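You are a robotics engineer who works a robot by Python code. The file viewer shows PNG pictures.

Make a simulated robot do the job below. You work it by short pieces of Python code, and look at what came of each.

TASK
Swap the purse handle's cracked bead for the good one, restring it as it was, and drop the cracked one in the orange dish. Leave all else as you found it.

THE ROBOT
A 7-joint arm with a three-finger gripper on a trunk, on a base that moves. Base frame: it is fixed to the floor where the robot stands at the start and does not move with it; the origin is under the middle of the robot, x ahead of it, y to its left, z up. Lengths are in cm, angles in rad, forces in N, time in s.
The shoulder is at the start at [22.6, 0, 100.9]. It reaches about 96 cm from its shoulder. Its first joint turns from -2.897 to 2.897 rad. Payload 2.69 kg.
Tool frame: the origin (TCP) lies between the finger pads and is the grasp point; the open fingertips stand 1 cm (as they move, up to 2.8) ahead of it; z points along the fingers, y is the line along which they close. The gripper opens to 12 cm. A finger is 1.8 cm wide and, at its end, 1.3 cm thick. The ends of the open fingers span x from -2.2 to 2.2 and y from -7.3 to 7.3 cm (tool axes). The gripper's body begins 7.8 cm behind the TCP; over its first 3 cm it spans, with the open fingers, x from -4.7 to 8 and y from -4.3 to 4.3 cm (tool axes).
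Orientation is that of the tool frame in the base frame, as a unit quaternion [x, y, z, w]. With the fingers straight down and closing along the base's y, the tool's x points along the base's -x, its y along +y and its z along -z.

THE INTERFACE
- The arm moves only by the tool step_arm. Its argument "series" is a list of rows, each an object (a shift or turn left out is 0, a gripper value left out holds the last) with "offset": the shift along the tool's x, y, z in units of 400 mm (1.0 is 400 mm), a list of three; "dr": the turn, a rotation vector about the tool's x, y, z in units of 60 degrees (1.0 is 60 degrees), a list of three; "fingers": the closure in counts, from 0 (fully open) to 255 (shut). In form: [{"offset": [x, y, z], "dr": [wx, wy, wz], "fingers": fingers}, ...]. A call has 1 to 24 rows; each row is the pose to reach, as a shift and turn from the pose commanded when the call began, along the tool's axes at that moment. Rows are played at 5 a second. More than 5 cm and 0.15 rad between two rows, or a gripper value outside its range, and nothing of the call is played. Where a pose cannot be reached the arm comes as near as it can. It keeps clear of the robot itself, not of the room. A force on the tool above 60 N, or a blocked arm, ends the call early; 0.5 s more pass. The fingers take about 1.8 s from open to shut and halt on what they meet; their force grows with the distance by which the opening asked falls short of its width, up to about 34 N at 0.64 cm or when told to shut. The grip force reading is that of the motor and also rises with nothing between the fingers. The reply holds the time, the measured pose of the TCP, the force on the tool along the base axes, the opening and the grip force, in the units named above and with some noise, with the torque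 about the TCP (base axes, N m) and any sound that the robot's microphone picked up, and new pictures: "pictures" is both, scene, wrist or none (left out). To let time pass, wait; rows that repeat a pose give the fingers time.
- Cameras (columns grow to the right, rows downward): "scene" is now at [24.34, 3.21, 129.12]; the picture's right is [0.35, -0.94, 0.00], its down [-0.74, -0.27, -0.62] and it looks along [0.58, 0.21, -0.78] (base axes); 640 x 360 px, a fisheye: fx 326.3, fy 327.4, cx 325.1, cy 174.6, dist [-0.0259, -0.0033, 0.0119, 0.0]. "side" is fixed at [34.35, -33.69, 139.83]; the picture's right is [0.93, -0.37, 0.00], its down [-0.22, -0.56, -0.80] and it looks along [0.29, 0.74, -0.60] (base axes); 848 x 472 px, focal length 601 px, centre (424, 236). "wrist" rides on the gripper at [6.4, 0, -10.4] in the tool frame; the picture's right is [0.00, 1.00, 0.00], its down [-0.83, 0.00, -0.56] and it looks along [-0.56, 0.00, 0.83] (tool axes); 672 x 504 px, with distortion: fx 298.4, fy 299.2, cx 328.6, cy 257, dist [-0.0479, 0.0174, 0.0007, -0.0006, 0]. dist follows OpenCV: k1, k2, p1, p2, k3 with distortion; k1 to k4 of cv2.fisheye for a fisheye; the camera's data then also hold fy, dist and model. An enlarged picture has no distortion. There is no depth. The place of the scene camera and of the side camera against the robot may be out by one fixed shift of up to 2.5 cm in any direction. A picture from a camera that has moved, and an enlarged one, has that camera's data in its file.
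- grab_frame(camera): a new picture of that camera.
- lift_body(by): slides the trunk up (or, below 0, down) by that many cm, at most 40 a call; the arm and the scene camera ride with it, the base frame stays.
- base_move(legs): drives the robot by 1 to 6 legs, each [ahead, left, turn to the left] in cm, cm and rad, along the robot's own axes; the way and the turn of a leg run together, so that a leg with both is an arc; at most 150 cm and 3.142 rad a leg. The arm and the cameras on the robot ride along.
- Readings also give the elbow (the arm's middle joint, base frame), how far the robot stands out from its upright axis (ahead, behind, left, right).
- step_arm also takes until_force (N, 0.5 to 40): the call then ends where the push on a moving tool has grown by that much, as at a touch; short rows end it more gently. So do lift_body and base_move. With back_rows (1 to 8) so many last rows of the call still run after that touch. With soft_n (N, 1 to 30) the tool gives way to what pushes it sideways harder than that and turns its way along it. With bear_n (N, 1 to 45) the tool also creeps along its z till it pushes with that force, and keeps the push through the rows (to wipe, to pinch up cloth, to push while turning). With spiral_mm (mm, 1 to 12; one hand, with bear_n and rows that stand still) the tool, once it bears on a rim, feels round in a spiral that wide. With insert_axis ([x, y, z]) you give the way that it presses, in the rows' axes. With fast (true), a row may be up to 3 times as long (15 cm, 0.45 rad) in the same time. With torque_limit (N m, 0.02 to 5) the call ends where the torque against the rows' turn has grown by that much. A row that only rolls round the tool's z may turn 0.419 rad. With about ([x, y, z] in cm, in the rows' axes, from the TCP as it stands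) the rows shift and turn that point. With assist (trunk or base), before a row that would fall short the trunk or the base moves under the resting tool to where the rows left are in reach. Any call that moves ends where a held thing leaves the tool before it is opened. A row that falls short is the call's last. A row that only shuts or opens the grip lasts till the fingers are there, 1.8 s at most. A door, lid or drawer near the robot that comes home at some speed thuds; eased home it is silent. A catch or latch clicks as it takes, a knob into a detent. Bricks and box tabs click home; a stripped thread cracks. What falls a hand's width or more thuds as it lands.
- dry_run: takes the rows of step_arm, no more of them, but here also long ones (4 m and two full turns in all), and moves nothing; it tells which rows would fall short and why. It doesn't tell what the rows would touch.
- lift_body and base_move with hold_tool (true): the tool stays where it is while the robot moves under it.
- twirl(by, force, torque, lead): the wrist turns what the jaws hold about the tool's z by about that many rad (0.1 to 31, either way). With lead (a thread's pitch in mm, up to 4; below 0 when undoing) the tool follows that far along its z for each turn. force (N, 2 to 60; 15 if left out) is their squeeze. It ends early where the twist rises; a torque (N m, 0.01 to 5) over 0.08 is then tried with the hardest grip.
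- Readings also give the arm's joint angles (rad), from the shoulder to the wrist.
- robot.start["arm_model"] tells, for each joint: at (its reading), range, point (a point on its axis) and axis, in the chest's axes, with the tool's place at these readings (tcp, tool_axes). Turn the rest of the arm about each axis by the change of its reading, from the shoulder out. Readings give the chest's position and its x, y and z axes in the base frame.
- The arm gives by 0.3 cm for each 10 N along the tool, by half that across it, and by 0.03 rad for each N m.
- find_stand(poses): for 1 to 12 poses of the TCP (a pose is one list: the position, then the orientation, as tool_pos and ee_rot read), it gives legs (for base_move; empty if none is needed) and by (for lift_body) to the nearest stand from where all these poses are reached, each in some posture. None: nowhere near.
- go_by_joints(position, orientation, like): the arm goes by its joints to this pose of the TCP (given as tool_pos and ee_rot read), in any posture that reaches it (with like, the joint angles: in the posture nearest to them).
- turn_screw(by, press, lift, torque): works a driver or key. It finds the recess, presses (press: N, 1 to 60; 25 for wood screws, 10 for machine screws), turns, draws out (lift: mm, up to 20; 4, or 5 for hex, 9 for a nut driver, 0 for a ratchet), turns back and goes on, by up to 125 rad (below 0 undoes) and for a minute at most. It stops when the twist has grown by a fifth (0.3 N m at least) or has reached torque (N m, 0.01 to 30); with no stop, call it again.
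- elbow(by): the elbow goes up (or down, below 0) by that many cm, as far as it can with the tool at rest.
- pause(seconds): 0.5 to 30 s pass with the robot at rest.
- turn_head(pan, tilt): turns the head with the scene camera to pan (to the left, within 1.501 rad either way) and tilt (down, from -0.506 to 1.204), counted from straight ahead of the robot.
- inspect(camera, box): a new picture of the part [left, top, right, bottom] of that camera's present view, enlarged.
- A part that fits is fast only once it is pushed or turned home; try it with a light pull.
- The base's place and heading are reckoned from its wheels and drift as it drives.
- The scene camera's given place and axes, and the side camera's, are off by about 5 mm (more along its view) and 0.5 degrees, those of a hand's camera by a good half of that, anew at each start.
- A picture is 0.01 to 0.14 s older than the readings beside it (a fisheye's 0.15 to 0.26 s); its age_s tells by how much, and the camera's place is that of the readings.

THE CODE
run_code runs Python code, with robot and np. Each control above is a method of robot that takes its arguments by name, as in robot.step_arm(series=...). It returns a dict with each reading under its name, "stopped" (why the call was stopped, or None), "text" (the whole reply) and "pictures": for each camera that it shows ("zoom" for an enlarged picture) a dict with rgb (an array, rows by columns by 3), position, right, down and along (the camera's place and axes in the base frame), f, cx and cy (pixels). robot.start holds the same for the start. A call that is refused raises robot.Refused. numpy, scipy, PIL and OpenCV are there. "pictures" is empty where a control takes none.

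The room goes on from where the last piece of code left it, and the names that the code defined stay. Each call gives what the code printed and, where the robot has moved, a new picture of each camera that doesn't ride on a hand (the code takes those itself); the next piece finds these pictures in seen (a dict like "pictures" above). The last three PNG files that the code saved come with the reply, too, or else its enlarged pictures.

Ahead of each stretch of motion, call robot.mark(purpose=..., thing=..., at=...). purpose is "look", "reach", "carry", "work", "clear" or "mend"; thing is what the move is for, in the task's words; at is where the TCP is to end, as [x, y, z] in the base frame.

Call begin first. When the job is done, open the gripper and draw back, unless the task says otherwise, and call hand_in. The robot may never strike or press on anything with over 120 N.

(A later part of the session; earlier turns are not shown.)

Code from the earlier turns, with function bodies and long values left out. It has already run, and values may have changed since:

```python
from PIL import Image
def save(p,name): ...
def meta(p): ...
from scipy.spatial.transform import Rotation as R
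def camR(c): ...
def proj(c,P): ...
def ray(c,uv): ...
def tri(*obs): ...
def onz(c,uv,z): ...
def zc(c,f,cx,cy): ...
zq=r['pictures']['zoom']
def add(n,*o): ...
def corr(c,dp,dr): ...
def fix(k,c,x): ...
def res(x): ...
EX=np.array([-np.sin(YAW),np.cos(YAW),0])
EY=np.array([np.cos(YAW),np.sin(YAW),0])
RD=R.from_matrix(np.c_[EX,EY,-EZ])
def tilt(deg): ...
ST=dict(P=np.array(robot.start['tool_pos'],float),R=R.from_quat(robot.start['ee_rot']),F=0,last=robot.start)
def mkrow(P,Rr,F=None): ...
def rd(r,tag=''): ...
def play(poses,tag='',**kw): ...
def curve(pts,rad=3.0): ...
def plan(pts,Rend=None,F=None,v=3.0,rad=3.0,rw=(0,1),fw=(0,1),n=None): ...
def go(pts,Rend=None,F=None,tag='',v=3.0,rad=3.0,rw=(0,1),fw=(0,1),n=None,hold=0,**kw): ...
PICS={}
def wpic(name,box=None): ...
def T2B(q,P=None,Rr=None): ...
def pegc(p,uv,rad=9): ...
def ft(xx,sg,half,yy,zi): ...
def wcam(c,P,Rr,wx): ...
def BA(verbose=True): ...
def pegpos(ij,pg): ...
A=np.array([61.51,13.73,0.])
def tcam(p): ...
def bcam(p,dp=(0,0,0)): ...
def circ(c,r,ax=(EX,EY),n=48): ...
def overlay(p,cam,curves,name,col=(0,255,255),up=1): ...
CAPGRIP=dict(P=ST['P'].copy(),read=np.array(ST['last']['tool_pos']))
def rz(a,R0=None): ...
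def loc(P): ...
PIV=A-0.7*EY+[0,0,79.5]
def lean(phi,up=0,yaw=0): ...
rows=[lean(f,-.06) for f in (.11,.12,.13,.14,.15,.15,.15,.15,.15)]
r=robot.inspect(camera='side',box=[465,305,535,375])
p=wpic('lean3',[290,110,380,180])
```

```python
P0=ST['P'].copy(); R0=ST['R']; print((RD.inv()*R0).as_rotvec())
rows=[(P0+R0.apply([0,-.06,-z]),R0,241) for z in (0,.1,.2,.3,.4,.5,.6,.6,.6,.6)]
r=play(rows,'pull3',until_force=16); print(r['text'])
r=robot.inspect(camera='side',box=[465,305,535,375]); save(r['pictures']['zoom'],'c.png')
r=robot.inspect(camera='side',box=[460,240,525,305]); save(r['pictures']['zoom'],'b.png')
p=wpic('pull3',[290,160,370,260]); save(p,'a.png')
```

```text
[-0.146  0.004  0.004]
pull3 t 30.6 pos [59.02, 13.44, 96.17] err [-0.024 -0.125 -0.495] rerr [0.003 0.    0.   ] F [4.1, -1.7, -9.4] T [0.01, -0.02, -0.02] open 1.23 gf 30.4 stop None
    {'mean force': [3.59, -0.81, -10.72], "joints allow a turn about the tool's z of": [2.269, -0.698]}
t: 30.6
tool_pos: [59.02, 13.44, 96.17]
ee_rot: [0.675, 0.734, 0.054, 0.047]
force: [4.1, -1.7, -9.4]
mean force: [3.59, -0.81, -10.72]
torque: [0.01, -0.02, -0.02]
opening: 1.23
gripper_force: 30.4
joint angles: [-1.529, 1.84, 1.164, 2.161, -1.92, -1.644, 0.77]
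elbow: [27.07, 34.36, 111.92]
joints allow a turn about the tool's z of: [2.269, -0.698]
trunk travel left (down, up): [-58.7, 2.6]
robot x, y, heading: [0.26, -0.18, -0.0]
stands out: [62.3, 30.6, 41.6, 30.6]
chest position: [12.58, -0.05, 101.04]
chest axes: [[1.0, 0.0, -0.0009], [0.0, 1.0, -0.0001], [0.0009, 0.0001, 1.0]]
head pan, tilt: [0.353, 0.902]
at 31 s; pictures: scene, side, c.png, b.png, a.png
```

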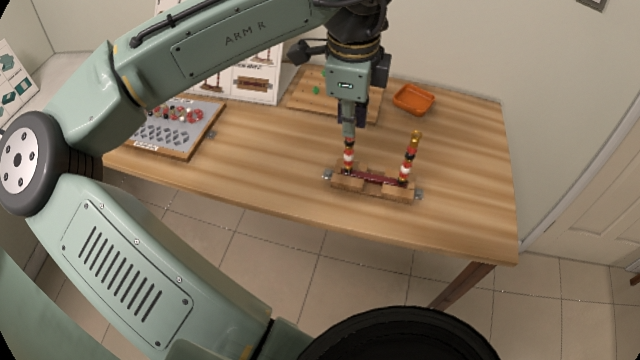

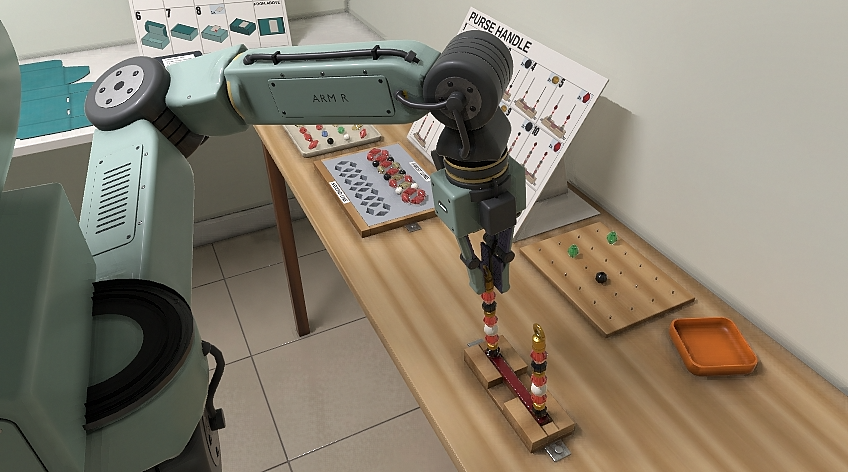

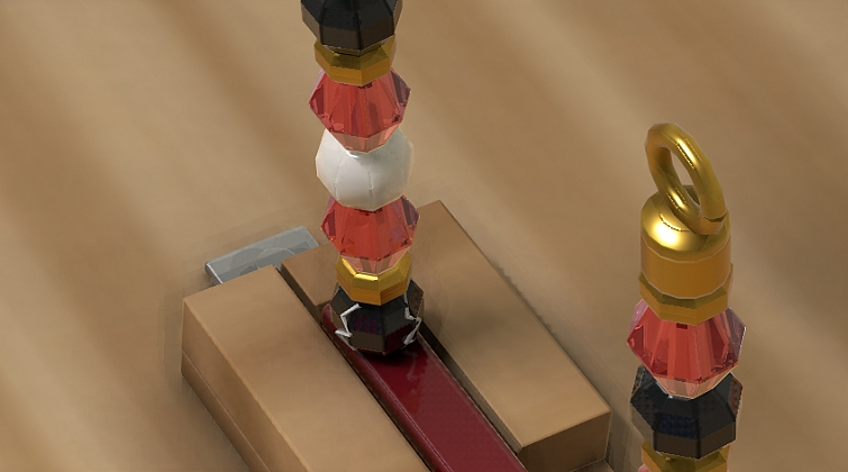

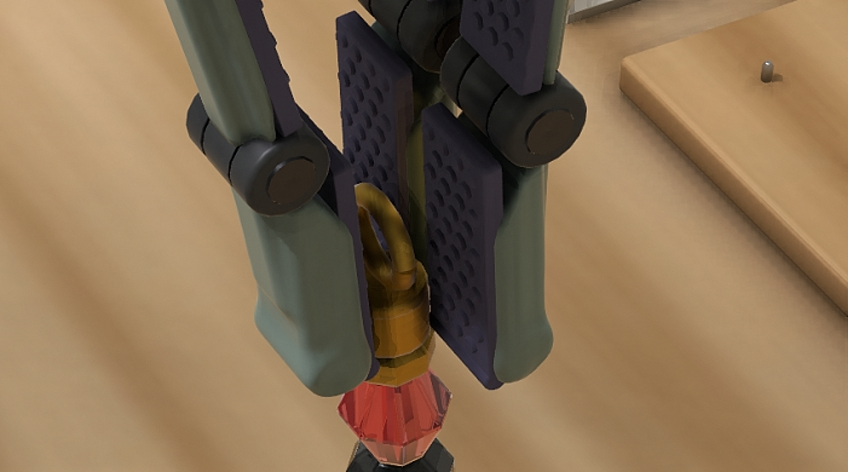

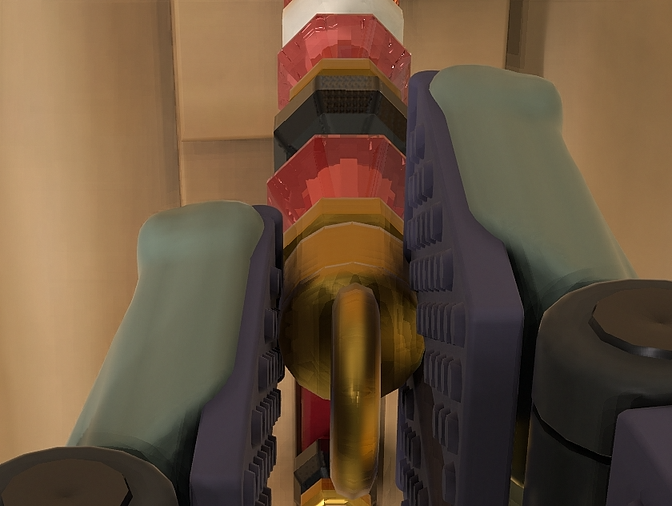

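```python
rows=[(P0+R0.apply([0,-.11,-z]),R0,243) for z in (.6,.68,.76,.84,.92,1.0,1.0,1.0,1.0)]
r=play(rows,'pull4',until_force=14); print(r['text'])
r=robot.inspect(camera='side',box=[465,305,535,375]); save(r['pictures']['zoom'],'c.png')
r=robot.inspect(camera='side',box=[460,240,525,305]); save(r['pictures']['zoom'],'b.png')
p=wpic('pull4',[290,160,370,260]); save(p,'a.png')
```

```text
pull4 t 32.5 pos [59.09, 13.33, 96.22] err [ 0.153 -0.225 -0.833] rerr [ 0.007 -0.004 -0.   ] F [3.8, -2.9, -14.9] T [-0.09, -0.01, 0.0] open 1.23 gf 29.8 stop None
    {'mean force': [3.92, -3.13, -15.84], "joints allow a turn about the tool's z of": [2.269, -0.698]}
t: 32.5
tool_pos: [59.09, 13.33, 96.22]
ee_rot: [0.675, 0.734, 0.051, 0.047]
force: [3.8, -2.9, -14.9]
mean force: [3.92, -3.13, -15.84]
torque: [-0.09, -0.01, 0.0]
opening: 1.23
gripper_force: 29.8
joint angles: [-1.529, 1.84, 1.159, 2.161, -1.927, -1.648, 0.771]
elbow: [27.49, 34.14, 112.17]
joints allow a turn about the tool's z of: [2.269, -0.698]
trunk travel left (down, up): [-58.7, 2.6]
robot x, y, heading: [0.26, -0.18, -0.0]
stands out: [62.2, 30.6, 41.6, 30.6]
chest position: [12.61, -0.05, 101.03]
chest axes: [[1.0, -0.0001, -0.0013], [0.0001, 1.0, 0.0], [0.0013, 0.0, 1.0]]
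head pan, tilt: [0.353, 0.902]
at 33 s; pictures: scene, side, c.png, b.png, a.png
```

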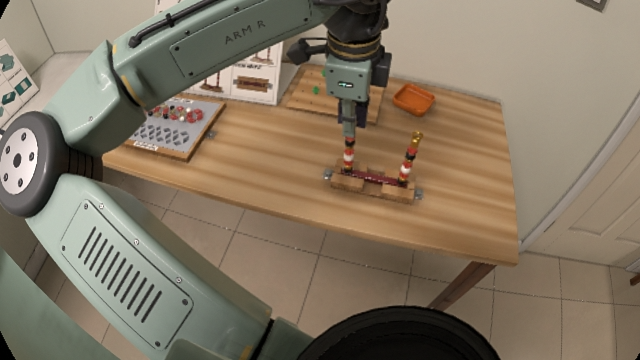

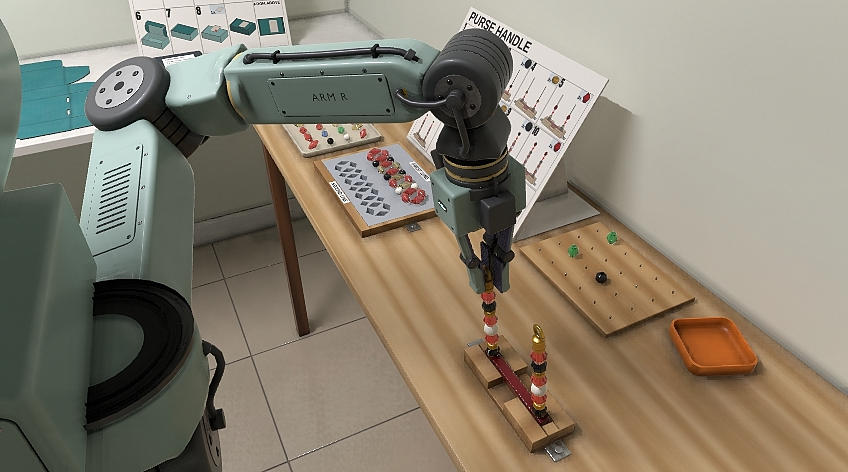

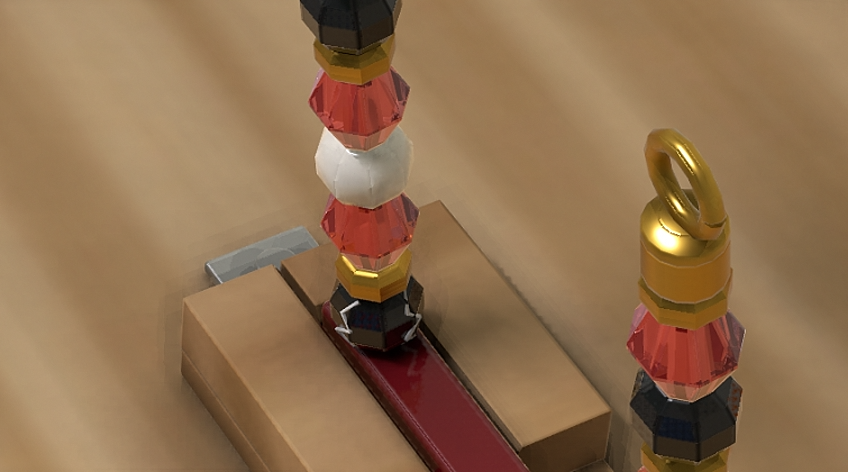

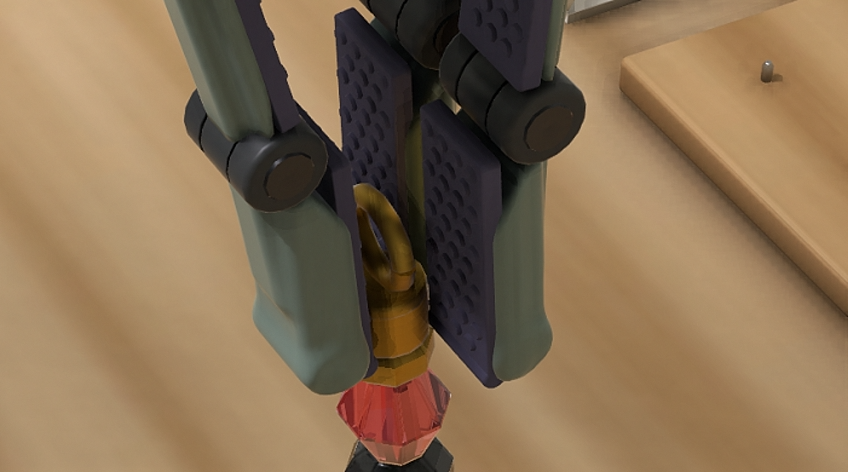

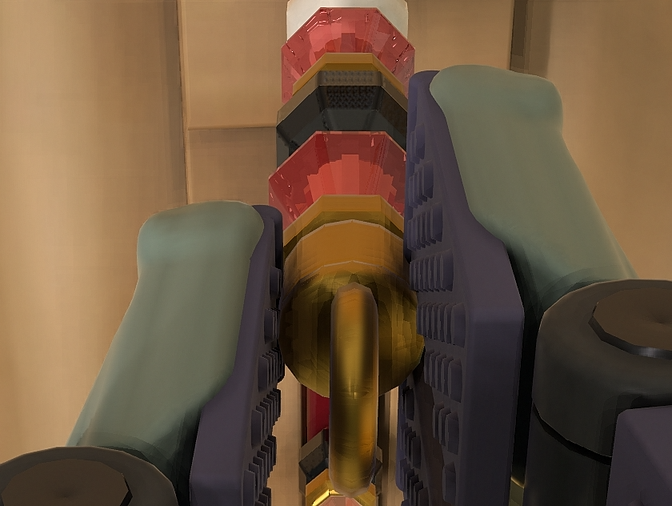

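```python
robot.mark(purpose='mend',thing="stand the purse handle upright in its stand",at=list(CAPGRIP['P']))
rows=[(P0+R0.apply([0,y,-z]),R0,241) for y,z in ((-.08,.6),(-.03,.2),(0,0))]+[lean(f,-.08) for f in (.125,.1,.075,.05,.025,.01,0,0,0,0)]
rows=[(p+(0.05*EY if i>8 else 0),q,f) for i,(p,q,f) in enumerate(rows)]
r=play(rows,'upright'); print(r['text'])
r=robot.inspect(camera='side',box=[465,305,535,375]); save(r['pictures']['zoom'],'c.png')
r=robot.inspect(camera='side',box=[465,253,535,323]); base_side=r['pictures']['zoom']; save(base_side,'b.png')
p=wpic('upright',[290,170,370,270]); save(p,'a.png')
```

```text
upright t 35.2 pos [61.38, 13.64, 96.31] err [-0.1   -0.086  0.11 ] rerr [ 0.006 -0.003 -0.005] F [-1.0, 0.3, 0.2] T [-0.01, 0.11, 0.01] open 1.23 gf 29.7 stop None
    {'mean force': [-0.39, -0.19, 0.39], "joints allow a turn about the tool's z of": [2.269, -0.698]}
t: 35.2
tool_pos: [61.38, 13.64, 96.31]
ee_rot: [0.674, 0.739, -0.003, -0.001]
force: [-1.0, 0.3, 0.2]
mean force: [-0.39, -0.19, 0.39]
torque: [-0.01, 0.11, 0.01]
opening: 1.23
gripper_force: 29.7
joint angles: [-1.401, 1.871, 1.25, 1.981, -1.984, -1.73, 0.819]
elbow: [31.63, 33.03, 112.8]
joints allow a turn about the tool's z of: [2.269, -0.698]
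trunk travel left (down, up): [-58.7, 2.6]
robot x, y, heading: [0.26, -0.18, -0.0]
stands out: [66.6, 30.6, 40.4, 30.6]
chest position: [12.62, -0.02, 100.99]
chest axes: [[1.0, 0.0, 0.0], [0.0, 1.0, 0.0], [0.0, 0.0, 1.0]]
head pan, tilt: [0.353, 0.902]
at 35 s; pictures: scene, side, c.png, b.png, a.png
```

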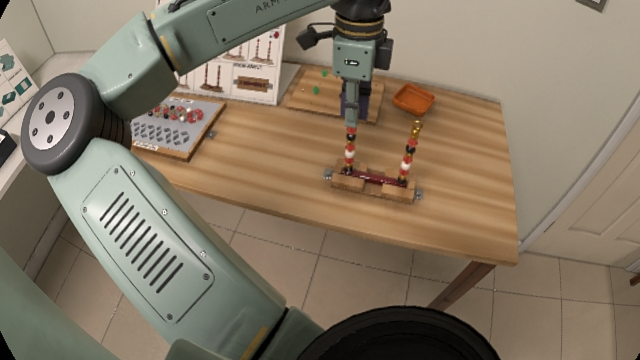

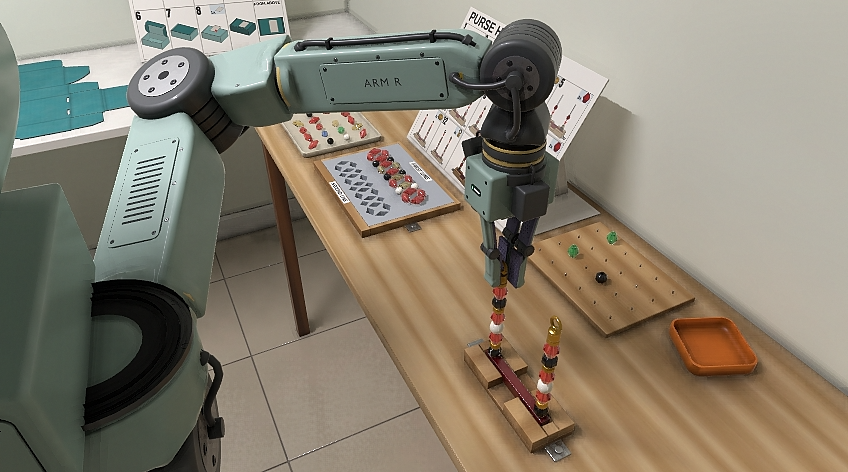

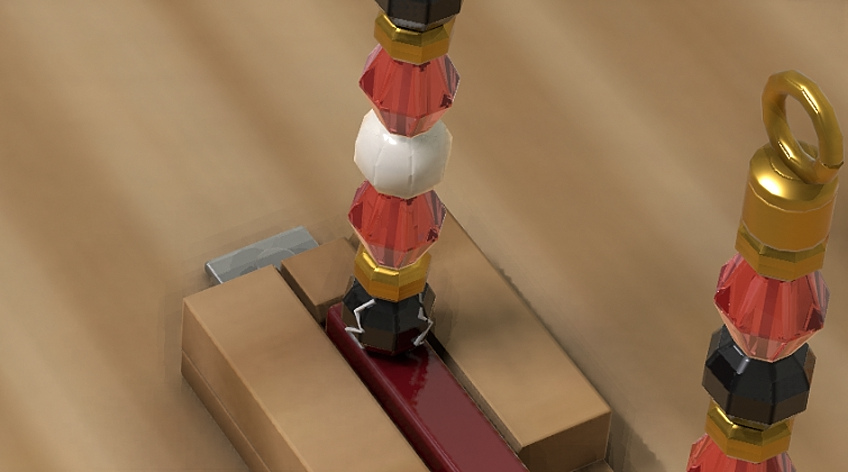

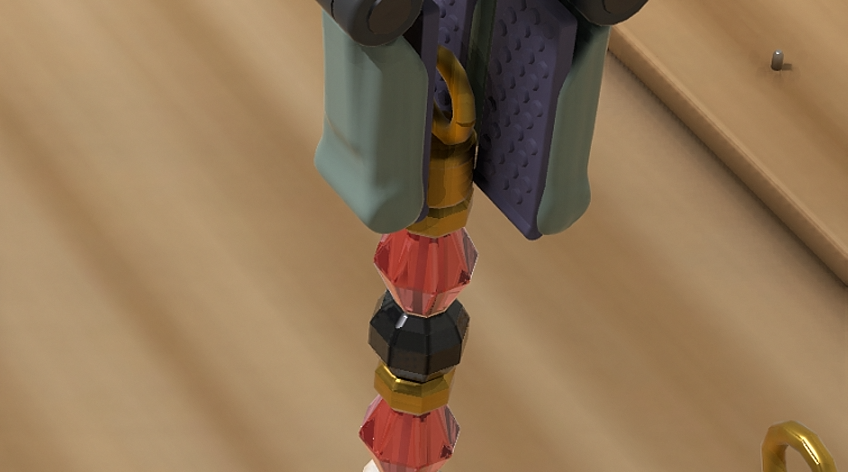

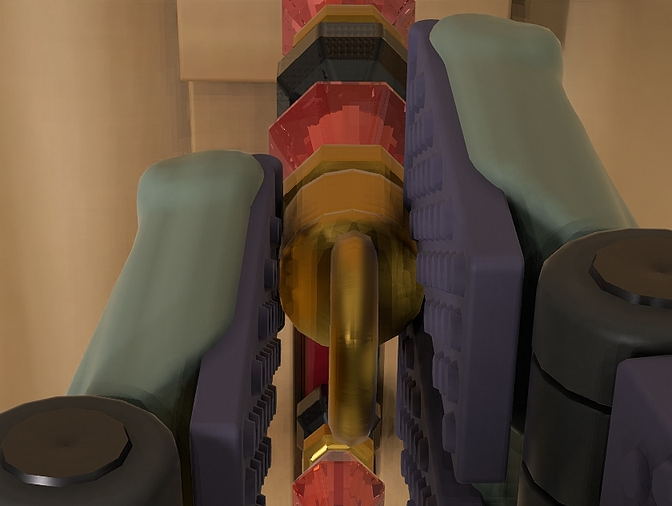

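```python
P=ST['P'].copy()
for a in (-.8,-.9,-1.0,-1.2,-1.6,2.1,2.2,2.3,2.4,2.6):
    rows=[mkrow(P,rz(b)) for b in np.linspace(0,a,int(abs(a)/.14)+2)[1:]]
    print(a,robot.dry_run(series=rows)['text'])
```

```text
-0.8 every row is in reach
-0.9 every row is in reach
-1.0 every row is in reach
-1.2 every row is in reach
-1.6 every row is in reach
2.1 every row is in reach
2.2 every row is in reach
2.3 every row is in reach
2.4 would fall short: row 18 (row 18: joint 6, 7 at its end (1 is at the shoulder); short by 0.1 cm and 0.105 rad; another posture of the arm reaches the last pose; with assist the robot looks for a place from which the rows are in reach)
2.6 would fall short: row 18, 19 (row 18: joint 6, 7 at its end (1 is at the shoulder); short by 0.2 cm and 0.157 rad; another posture of the arm reaches the last pose; with assist the robot looks for a place from which the rows are in reach)
at 35 s; pictures: scene, side
```

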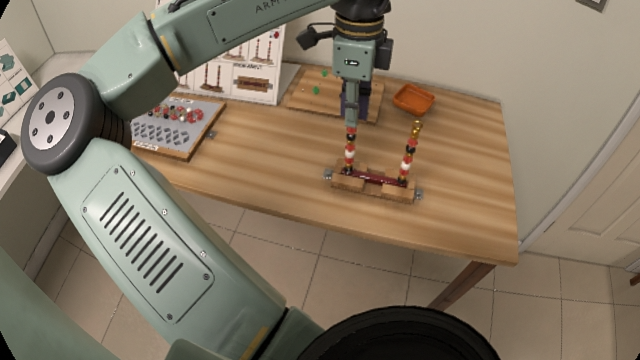

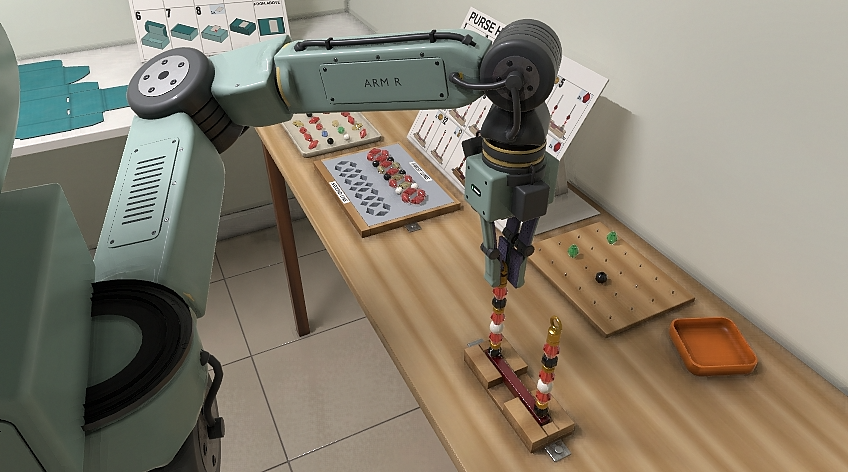

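```python
PC=ST['P']+0.08*EY
robot.mark(purpose='work',thing="unscrew the ring cap",at=list(PC))
def roll(a0,a1,P,F,step=.36):
    n=int(np.ceil(abs(a1-a0)/step*1.12)); t=np.arange(1,n+1)/n; u=.72*t+.28*(3*t*t-2*t**3)
    return [(P,rz(a0+(a1-a0)*k),F) for k in u]
LO,HI=-1.0,np.pi-1.0
r=play([(PC,rz(-.1),241)]+roll(-.1,LO,PC,241,.3)+[(PC,rz(LO),241),(PC,rz(LO),196)]+roll(LO,HI,PC,196)+[(PC,rz(HI),196)],'st1')
p=wpic('st1',[270,150,390,300]); save(p,'a.png')
r=robot.inspect(camera='side',box=[465,253,535,323]); save(r['pictures']['zoom'],'b.png')
```

```text
st1 t 39.4 pos [61.54, 13.65, 96.23] err [-0.02  -0.083  0.03 ] rerr [-0.001 -0.004 -0.001] F [-0.1, -0.1, 0.4] T [-0.01, 0.01, 0.01] open 2.74 gf 0.1 stop None
    {"joints allow a turn about the tool's z of": [0.0, -1.222]}
at 39 s; pictures: scene, side, a.png, b.png
```

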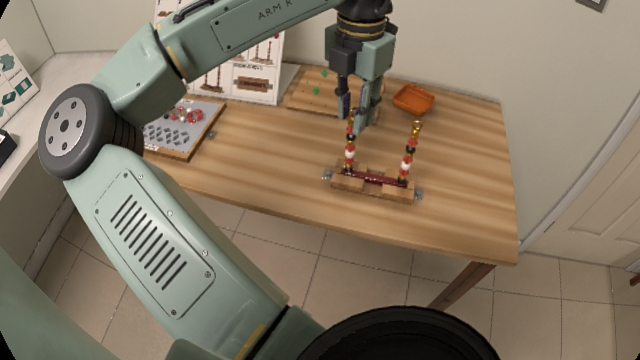

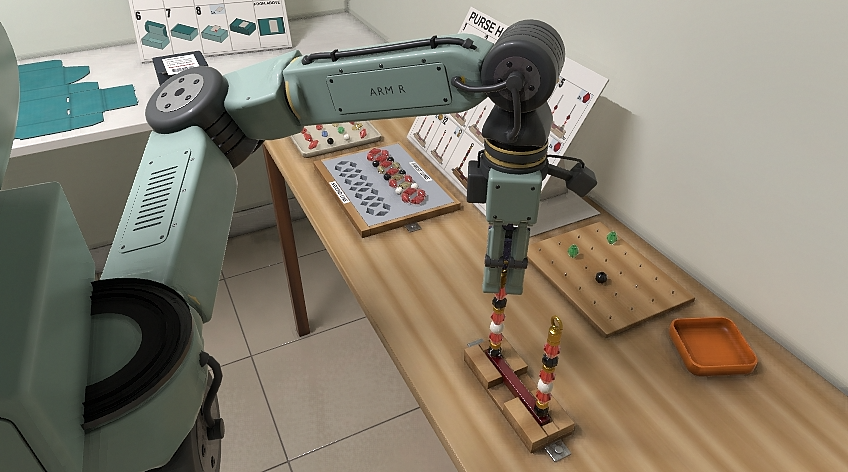

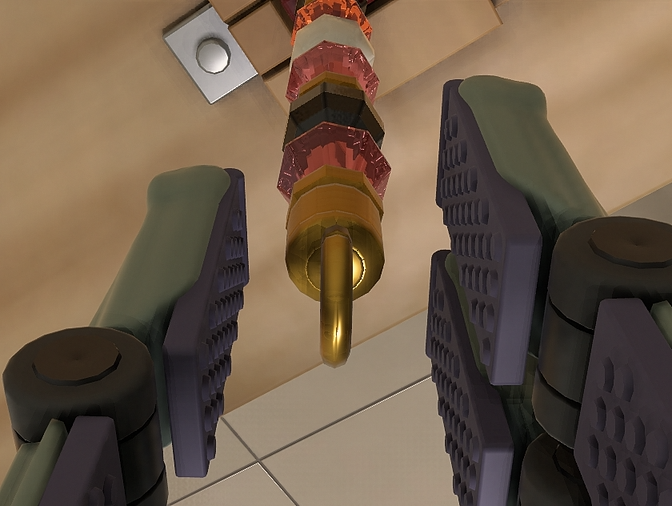

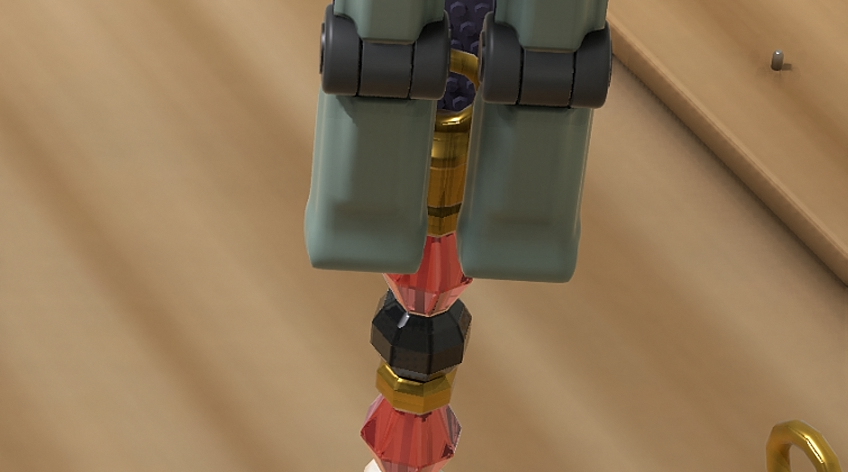

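```python
PC=PC+rz(HI).apply([0,-.08,0])+[0,0,.05]
r=play([(PC,rz(HI),222),(PC,rz(HI),238),(PC,rz(HI),238)]+roll(HI,LO,PC,238)+[(PC,rz(LO),238)]*3,'st2'); print(r['text'])
p=wpic('st2',[290,170,370,270]); save(p,'a.png')
r=robot.inspect(camera='side',box=[465,253,535,323]); save(r['pictures']['zoom'],'b.png')
r=robot.inspect(camera='scene',box=[330,100,380,150]); save(r['pictures']['zoom'],'c.png')
```

```text
st2 t 43.3 pos [61.59, 13.73, 96.3] err [-0.007 -0.073  0.05 ] rerr [ 0.006  0.001 -0.005] F [-0.4, 0.0, 1.0] T [-0.03, 0.05, -0.01] open 1.23 gf 18.8 stop None
    {'mean force': [-0.19, -0.01, 0.13], "joints allow a turn about the tool's z of": [3.142, -0.175]}
t: 43.3
tool_pos: [61.59, 13.73, 96.3]
ee_rot: [0.237, 0.971, -0.003, -0.001]
force: [-0.4, 0.0, 1.0]
mean force: [-0.19, -0.01, 0.13]
torque: [-0.03, 0.05, -0.01]
opening: 1.23
gripper_force: 18.8
joint angles: [-1.424, 1.95, 1.297, 1.979, -2.033, -1.655, -0.148]
elbow: [31.1, 32.3, 115.19]
joints allow a turn about the tool's z of: [3.142, -0.175]
trunk travel left (down, up): [-58.7, 2.6]
robot x, y, heading: [0.26, -0.18, -0.0]
stands out: [66.7, 30.6, 39.9, 30.6]
chest position: [12.55, 0.07, 101.07]
chest axes: [[1.0, 0.0, 0.0], [0.0, 1.0, 0.0001], [0.0, -0.0001, 1.0]]
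head pan, tilt: [0.353, 0.902]
at 43 s; pictures: scene, side, a.png, b.png, c.png
```

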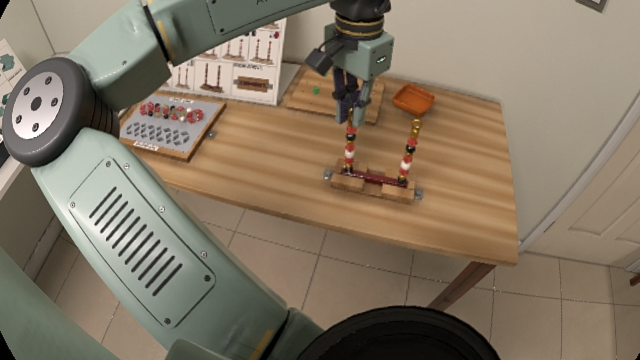

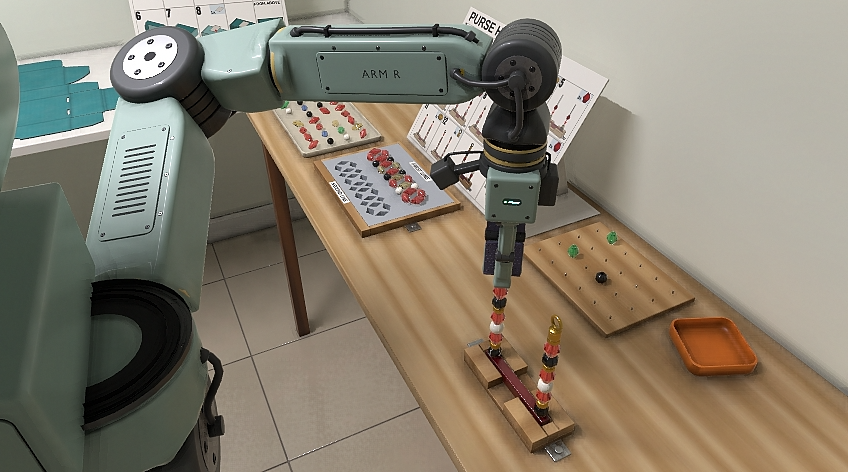

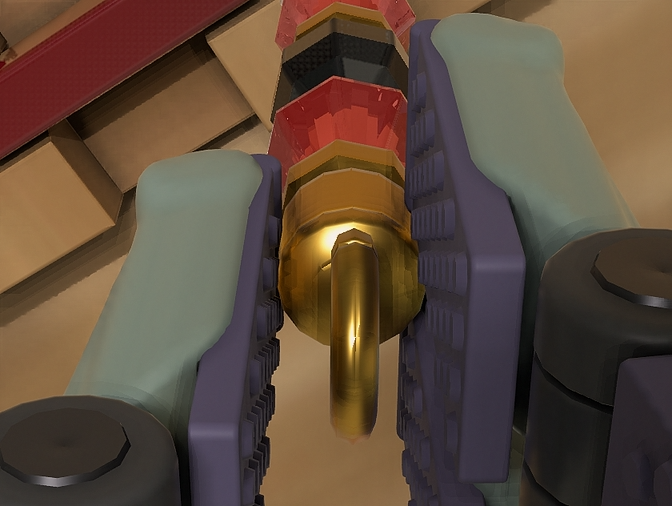

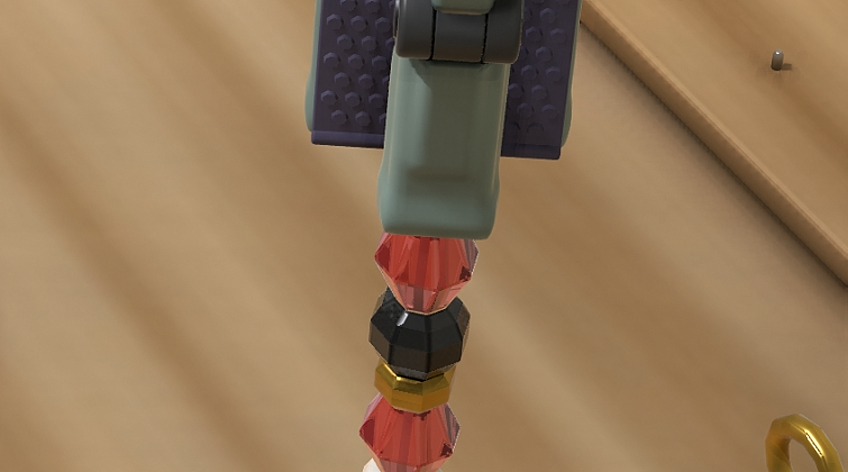

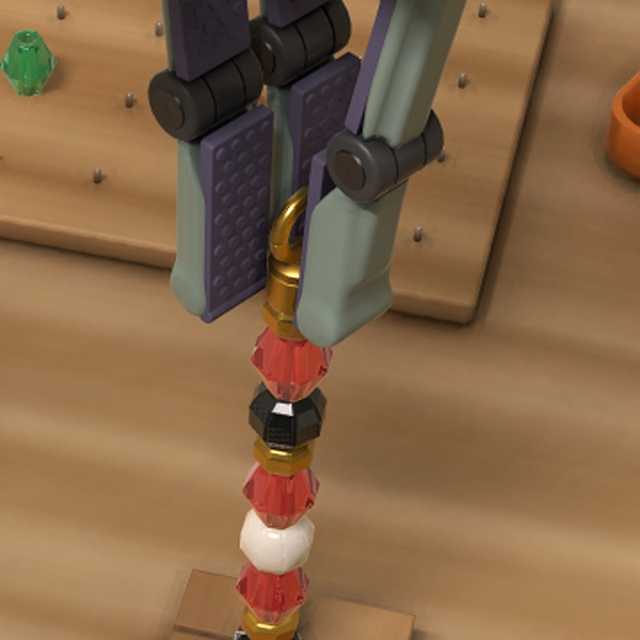

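```python
r=play([(PC,rz(LO),196),(PC,rz(LO),196)]+roll(LO,0,PC,196)+[(PC,RD,196)],'st3')
zq2=robot.inspect(camera='side',box=[515,215,700,340])['pictures']['zoom']
def crop(p,b,k): return Image.fromarray(p['rgb']).crop(b).resize(((b[2]-b[0])*k,(b[3]-b[1])*k),Image.BICUBIC)
def hcat(ims,name):
    o=Image.new('RGB',(sum(i.width for i in ims),max(i.height for i in ims))); x=0
    for i in ims: o.paste(i,(x,0)); x+=i.width
    o.save(name)
hcat([crop(zq,(0,160,70,370),4),crop(zq2,(0,160,70,370),4)],'a.png')
r=robot.inspect(camera='side',box=[465,253,535,323]); save(r['pictures']['zoom'],'b.png')
p=wpic('st3',[290,170,370,270]); save(p,'c.png')
```

```text
st3 t 45.5 pos [61.56, 13.78, 96.27] err [-0.037 -0.023  0.02 ] rerr [ 0.007 -0.004  0.004] F [0.7, -0.4, 0.9] T [-0.02, -0.03, -0.02] open 2.75 gf 0.0 stop None
    {"joints allow a turn about the tool's z of": [2.269, -0.873]}
at 46 s; pictures: scene, side, a.png, b.png, c.png
```

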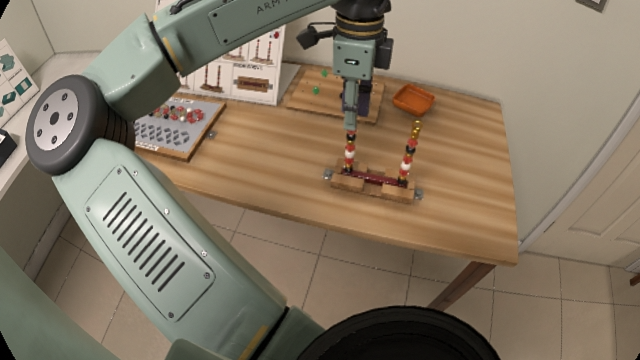

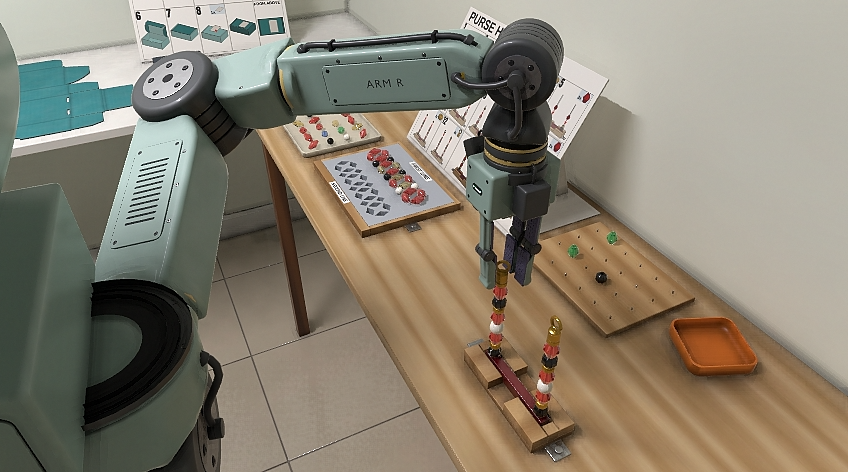

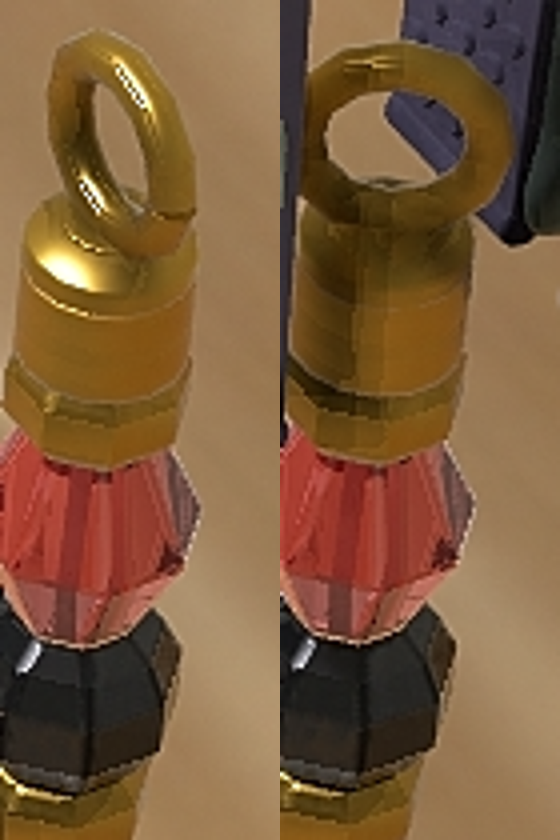

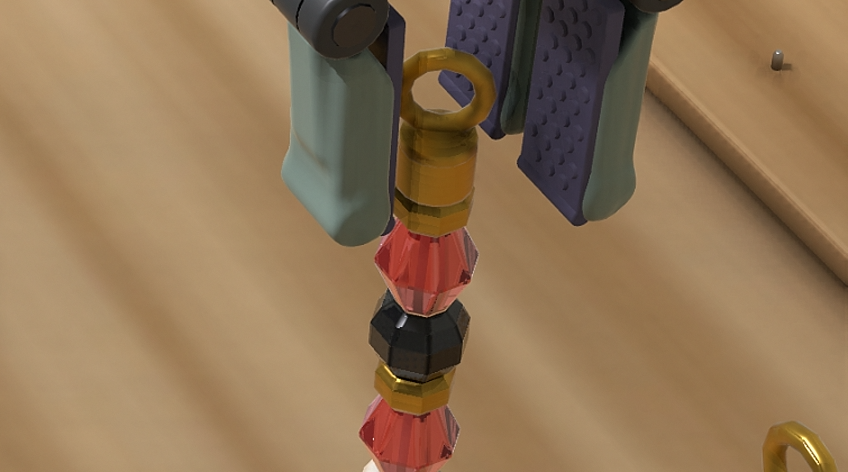

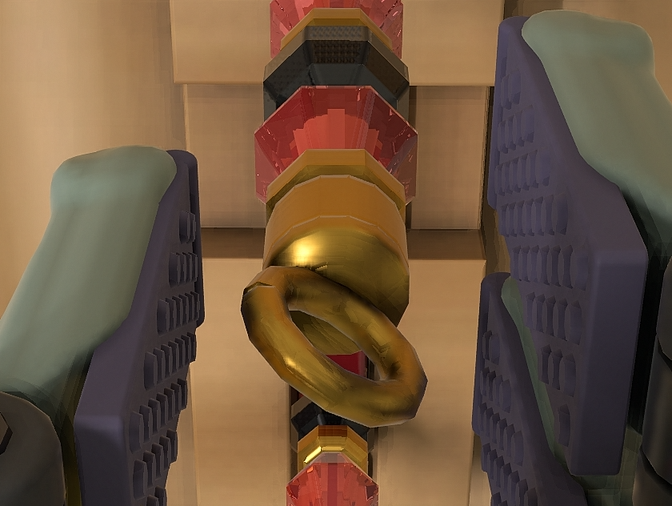

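```python
import matplotlib; matplotlib.use('Agg')
```

```text
Traceback (most recent call last):
  File "code35", line 2, in <module>
    import matplotlib; matplotlib.use('Agg')
    ^^^^^^^^^^^^^^^^^
ModuleNotFoundError: No module named 'matplotlib'
at 46 s; pictures: none, as the robot has not moved
```

```python
def edges(p,x0,x1,y0,y1,top=6):
    im=p['rgb'][y0:y1,x0:x1].astype(float).mean(1); g=np.linalg.norm(np.diff(im,axis=0),axis=1)
    out=[]
    for i in range(1,len(g)-1):
        if g[i]>=g[i-1] and g[i]>g[i+1] and g[i]>4:
            w=g[i-1:i+2]; out.append((round(y0+i+.5+(w[2]-w[0])/w.sum(),2),round(g[i])))
    return out
for n,xc in(('cap0',339),('cap1',351),('upright',351),('st3',336)): print(n,edges(PICS[n],xc-4,xc+5,70,240))
hcat([crop(PICS['cap0'],(290,70,390,250),4),crop(PICS['upright'],(302,65,402,245),4),crop(PICS['st3'],(287,70,387,250),4)],'a.png')
for p in(zq,zq2): print(edges(p,22,28,235,330))
```

```text
cap0 [(np.float64(85.66), 45), (np.float64(88.23), 19), (np.float64(95.18), 5), (np.float64(99.11), 6), (np.float64(110.25), 38), (np.float64(148.68), 37), (np.float64(164.56), 42), (np.float64(172.48), 73), (np.float64(175.26), 20), (np.float64(212.66), 24), (np.float64(224.6), 20), (np.float64(233.15), 13), (np.float64(237.73), 5)]
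cap1 [(np.float64(85.88), 12), (np.float64(87.49), 66), (np.float64(89.61), 20), (np.float64(108.48), 5), (np.float64(111.45), 50), (np.float64(133.6), 6), (np.float64(149.6), 23), (np.float64(151.47), 22), (np.float64(166.25), 27), (np.float64(174.24), 51), (np.float64(176.64), 17), (np.float64(215.27), 24), (np.float64(222.64), 4), (np.float64(227.17), 19), (np.float64(235.45), 15)]
upright [(np.float64(81.46), 65), (np.float64(101.6), 10), (np.float64(105.3), 39), (np.float64(143.65), 19), (np.float64(145.48), 18), (np.float64(151.41), 4), (np.float64(157.55), 5), (np.float64(160.49), 38), (np.float64(168.5), 73), (np.float64(171.25), 20), (np.float64(205.41), 4), (np.float64(208.43), 23), (np.float64(210.54), 22), (np.float64(221.5), 19), (np.float64(229.89), 11), (np.float64(236.54), 11)]
st3 [(np.float64(83.95), 27), (np.float64(85.48), 77), (np.float64(93.54), 6), (np.float64(106.83), 8), (np.float64(108.61), 76), (np.float64(148.67), 48), (np.float64(164.55), 49), (np.float64(167.48), 5), (np.float64(174.51), 72), (np.float64(177.26), 28), (np.float64(211.43), 5), (np.float64(216.32), 31), (np.float64(227.53), 5), (np.float64(235.31), 8)]
[(np.float64(239.1), 81), (np.float64(242.67), 5), (np.float64(247.58), 4), (np.float64(256.67), 4), (np.float64(260.38), 63), (np.float64(263.56), 14), (np.float64(265.48), 28), (np.float64(275.57), 32), (np.float64(277.5), 77), (np.float64(280.47), 60), (np.float64(304.4), 5), (np.float64(307.78), 18), (np.float64(310.19), 29), (np.float64(315.74), 8), (np.float64(317.74), 17), (np.float64(321.41), 88)]
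[(np.float64(236.69), 14), (np.float64(240.42), 5), (np.float64(249.48), 5), (np.float64(258.47), 60), (np.float64(264.47), 39), (np.float64(267.43), 5), (np.float64(271.55), 11), (np.float64(274.78), 48), (np.float64(276.14), 43), (np.float64(278.71), 39), (np.float64(304.73), 6), (np.float64(307.27), 58), (np.float64(309.54), 24), (np.float64(317.54), 71), (np.float64(319.35), 110), (np.float64(321.34), 19)]
at 46 s; pictures: a.png
```

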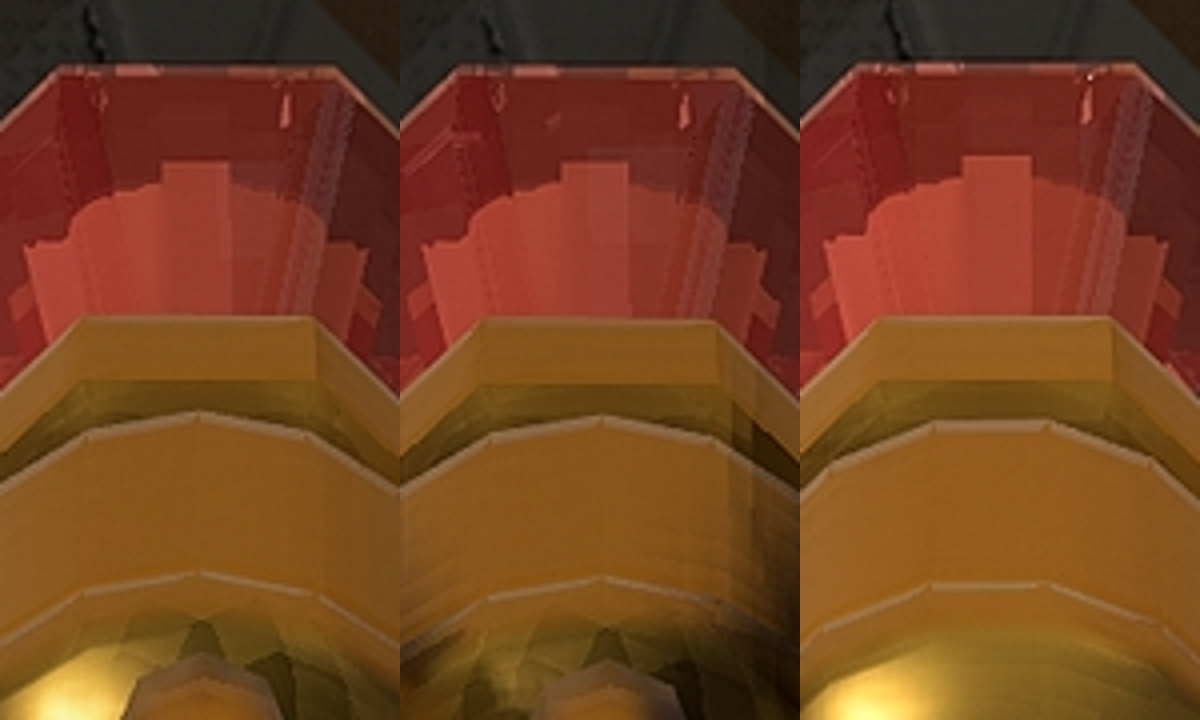

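```python
robot.mark(purpose='work',thing="unscrew the ring cap",at=list(PC))
PC=PC+[-.03,-.03,0]
TURN=1.0+np.pi
r=play(roll(0,HI,PC,196)+[(PC,rz(HI),196)],'toHI')
HP=[wpic('h0',[305,180,355,230])]
def stroke(P,dz=0.0,check=True):
    global TURN
    r=play([(P,rz(HI),236),(P,rz(HI),236)]+roll(HI,LO,P,236)+[(P,rz(LO),236)]*2,'undo')
    TURN+=np.pi
    return r
def back(P):
    return play([(P,rz(LO),196)]+roll(LO,HI,P,196,.39)+[(P,rz(HI),196)],'back')
for i in range(2):
    r=stroke(PC)
    if r['stopped']: break
    r=back(PC); HP.append(wpic('h%d'%len(HP),[305,180,355,230]))
hcat([crop(p,(150,0,520,400),1) for p in HP],'a.png')
```

```text
toHI t 47.5 pos [61.37, 13.73, 96.34] err [-0.197 -0.043  0.09 ] rerr [-0.005 -0.005 -0.003] F [-0.7, -0.5, -0.5] T [0.03, -0.02, -0.01] open 2.75 gf 0.0 stop None
    {"joints allow a turn about the tool's z of": [0.0, -1.222]}
undo t 51.2 pos [61.39, 13.7, 96.37] err [-0.177 -0.073  0.12 ] rerr [ 0.008 -0.002 -0.003] F [0.3, -1.0, -0.1] T [-0.1, -0.02, 0.0] open 1.26 gf 17.4 stop None
    {'mean force': [-0.47, -1.3, 0.93], "joints allow a turn about the tool's z of": [3.142, -0.349]}
back t 54.5 pos [61.49, 13.77, 96.32] err [-0.077 -0.003  0.07 ] rerr [-0.003 -0.003 -0.001] F [0.4, 0.0, 0.1] T [-0.02, -0.02, -0.02] open 2.79 gf 0.1 stop None
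    {"joints allow a turn about the tool's z of": [0.0, -1.396]}
undo t 58.2 pos [61.38, 13.84, 96.32] err [-0.187  0.067  0.07 ] rerr [ 0.008 -0.002 -0.003] F [-0.5, -1.2, -0.3] T [0.0, -0.03, 0.03] open 1.25 gf 13.7 stop None
    {'mean force': [0.21, -0.91, 0.29], "joints allow a turn about the tool's z of": [3.142, -0.175]}
back t 61.3 pos [61.6, 13.58, 96.24] err [ 0.033 -0.193 -0.01 ] rerr [-0.004 -0.007  0.003] F [-0.8, 0.3, 0.3] T [0.02, 0.0, 0.02] open 2.8 gf 0.1 stop None
    {"joints allow a turn about the tool's z of": [0.0, -1.222]}
at 61 s; pictures: scene, side, a.png
```

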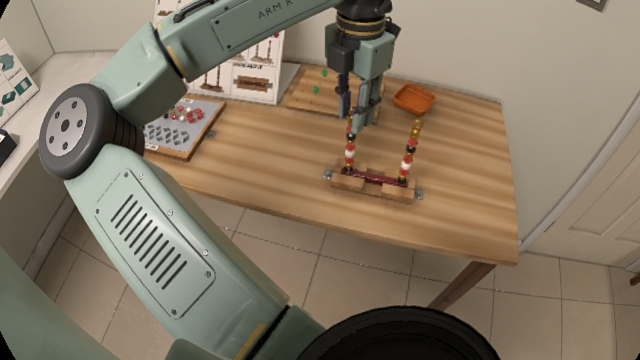

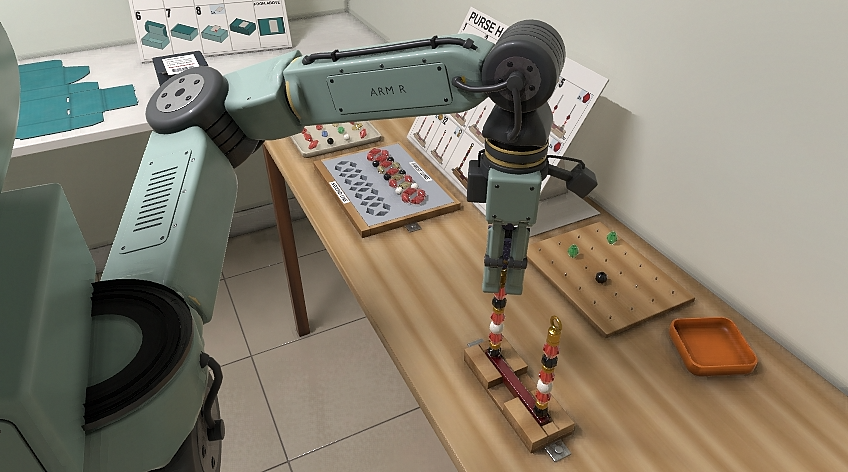

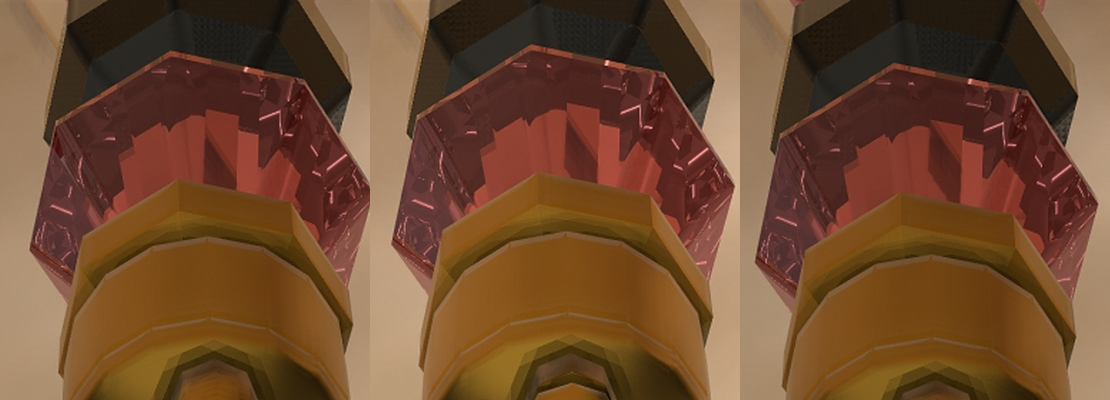

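```python
def undo_once():
    global TURN,PC
    P=PC; U=P+[0,0,.3]
    r=play([(P,rz(HI),237),(P,rz(HI),237)]+roll(HI,LO,P,237)+[(U,rz(LO),237)]*5,'undo')
    TURN+=np.pi; PC=PC+[0,0,.025]
    return r
def back2():
    return play([(PC,rz(LO),237),(PC,rz(LO),196)]+roll(LO,HI,PC,196,.39)+[(PC,rz(HI),196)],'back')
PC=PC+[0,0,.03]
for i in range(6):
    r=undo_once(); print('turns',TURN/2/np.pi)
    if r['stopped'] or r['mean force'][2]>-1.1: print('CHECK'); break
    r=back2(); HP.append(wpic('h%d'%len(HP),[305,180,355,230]))
hcat([crop(p,(150,0,520,400),1) for p in HP[-3:]],'a.png')
p=wpic('u',[290,170,370,270]); save(p,'b.png')
r=robot.inspect(camera='scene',box=[330,100,380,150]); save(r['pictures']['zoom'],'c.png')
```

```text
undo t 65.5 pos [61.54, 13.71, 96.52] err [-0.027 -0.063 -0.06 ] rerr [ 0.007  0.002 -0.001] F [-0.3, -0.5, -2.1] T [0.0, 0.02, 0.0] open 1.23 gf 17.7 stop None
    {'mean force': [-0.18, -0.76, -1.96], "joints allow a turn about the tool's z of": [3.142, -0.349]}
turns 2.1591549430918953
back t 68.6 pos [61.46, 13.75, 96.34] err [-0.107 -0.023  0.035] rerr [-0.007 -0.004  0.005] F [-0.3, 0.0, 0.7] T [0.03, 0.0, 0.01] open 2.78 gf 0.1 stop None
    {"joints allow a turn about the tool's z of": [0.0, -1.396]}
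undo t 72.7 pos [61.55, 13.75, 96.55] err [-0.017 -0.023 -0.055] rerr [ 0.006  0.001 -0.003] F [0.3, -1.1, -1.4] T [-0.07, -0.02, -0.03] open 1.29 gf 18.5 stop None
    {'mean force': [0.15, -0.98, -1.66], "joints allow a turn about the tool's z of": [3.142, -0.175]}
turns 2.6591549430918953
back t 75.9 pos [61.59, 13.84, 96.26] err [ 0.023  0.067 -0.07 ] rerr [ 0.001 -0.002  0.003] F [-0.1, -0.3, 0.0] T [0.02, 0.0, -0.01] open 2.81 gf 0.1 stop None
    {"joints allow a turn about the tool's z of": [0.0, -1.222]}
undo t 79.9 pos [61.6, 13.73, 96.49] err [ 0.033 -0.043 -0.14 ] rerr [ 0.003  0.005 -0.005] F [0.8, 0.3, -1.3] T [-0.03, 0.05, 0.0] open 1.26 gf 18.7 stop None
    {'mean force': [-0.07, -0.84, -2.07], "joints allow a turn about the tool's z of": [3.142, -0.349]}
turns 3.1591549430918953
back t 83.2 pos [61.45, 13.69, 96.4] err [-0.117 -0.083  0.045] rerr [-0.    -0.002 -0.003] F [0.1, 0.7, -0.5] T [-0.05, 0.01, 0.01] open 2.81 gf 0.1 stop None
    {"joints allow a turn about the tool's z of": [0.0, -1.396]}
undo t 87.1 pos [61.52, 13.74, 96.57] err [-0.047 -0.033 -0.085] rerr [ 0.004 -0.001 -0.003] F [0.0, -1.0, -1.9] T [-0.02, -0.03, -0.04] open 1.22 gf 17.2 stop None
    {'mean force': [0.27, -0.6, -1.54], "joints allow a turn about the tool's z of": [3.142, -0.175]}
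turns 3.6591549430918953
back t 90.4 pos [61.44, 13.85, 96.46] err [-0.127  0.077  0.08 ] rerr [ 0.001 -0.004 -0.003] F [0.1, 0.0, 0.0] T [-0.04, 0.02, -0.03] open 2.8 gf 0.1 stop None
    {"joints allow a turn about the tool's z of": [0.0, -1.222]}
undo t 94.8 pos [61.39, 13.7, 96.71] err [-0.177 -0.073  0.03 ] rerr [ 0.004 -0.001 -0.001] F [-0.3, 0.0, -0.4] T [-0.01, 0.02, -0.02] open 1.3 gf 18.4 stop None
    {'mean force': [0.05, -0.36, -0.54], "joints allow a turn about the tool's z of": [3.142, -0.349]}
turns 4.159154943091895
CHECK
at 95 s; pictures: scene, side, a.png, b.png, c.png
```

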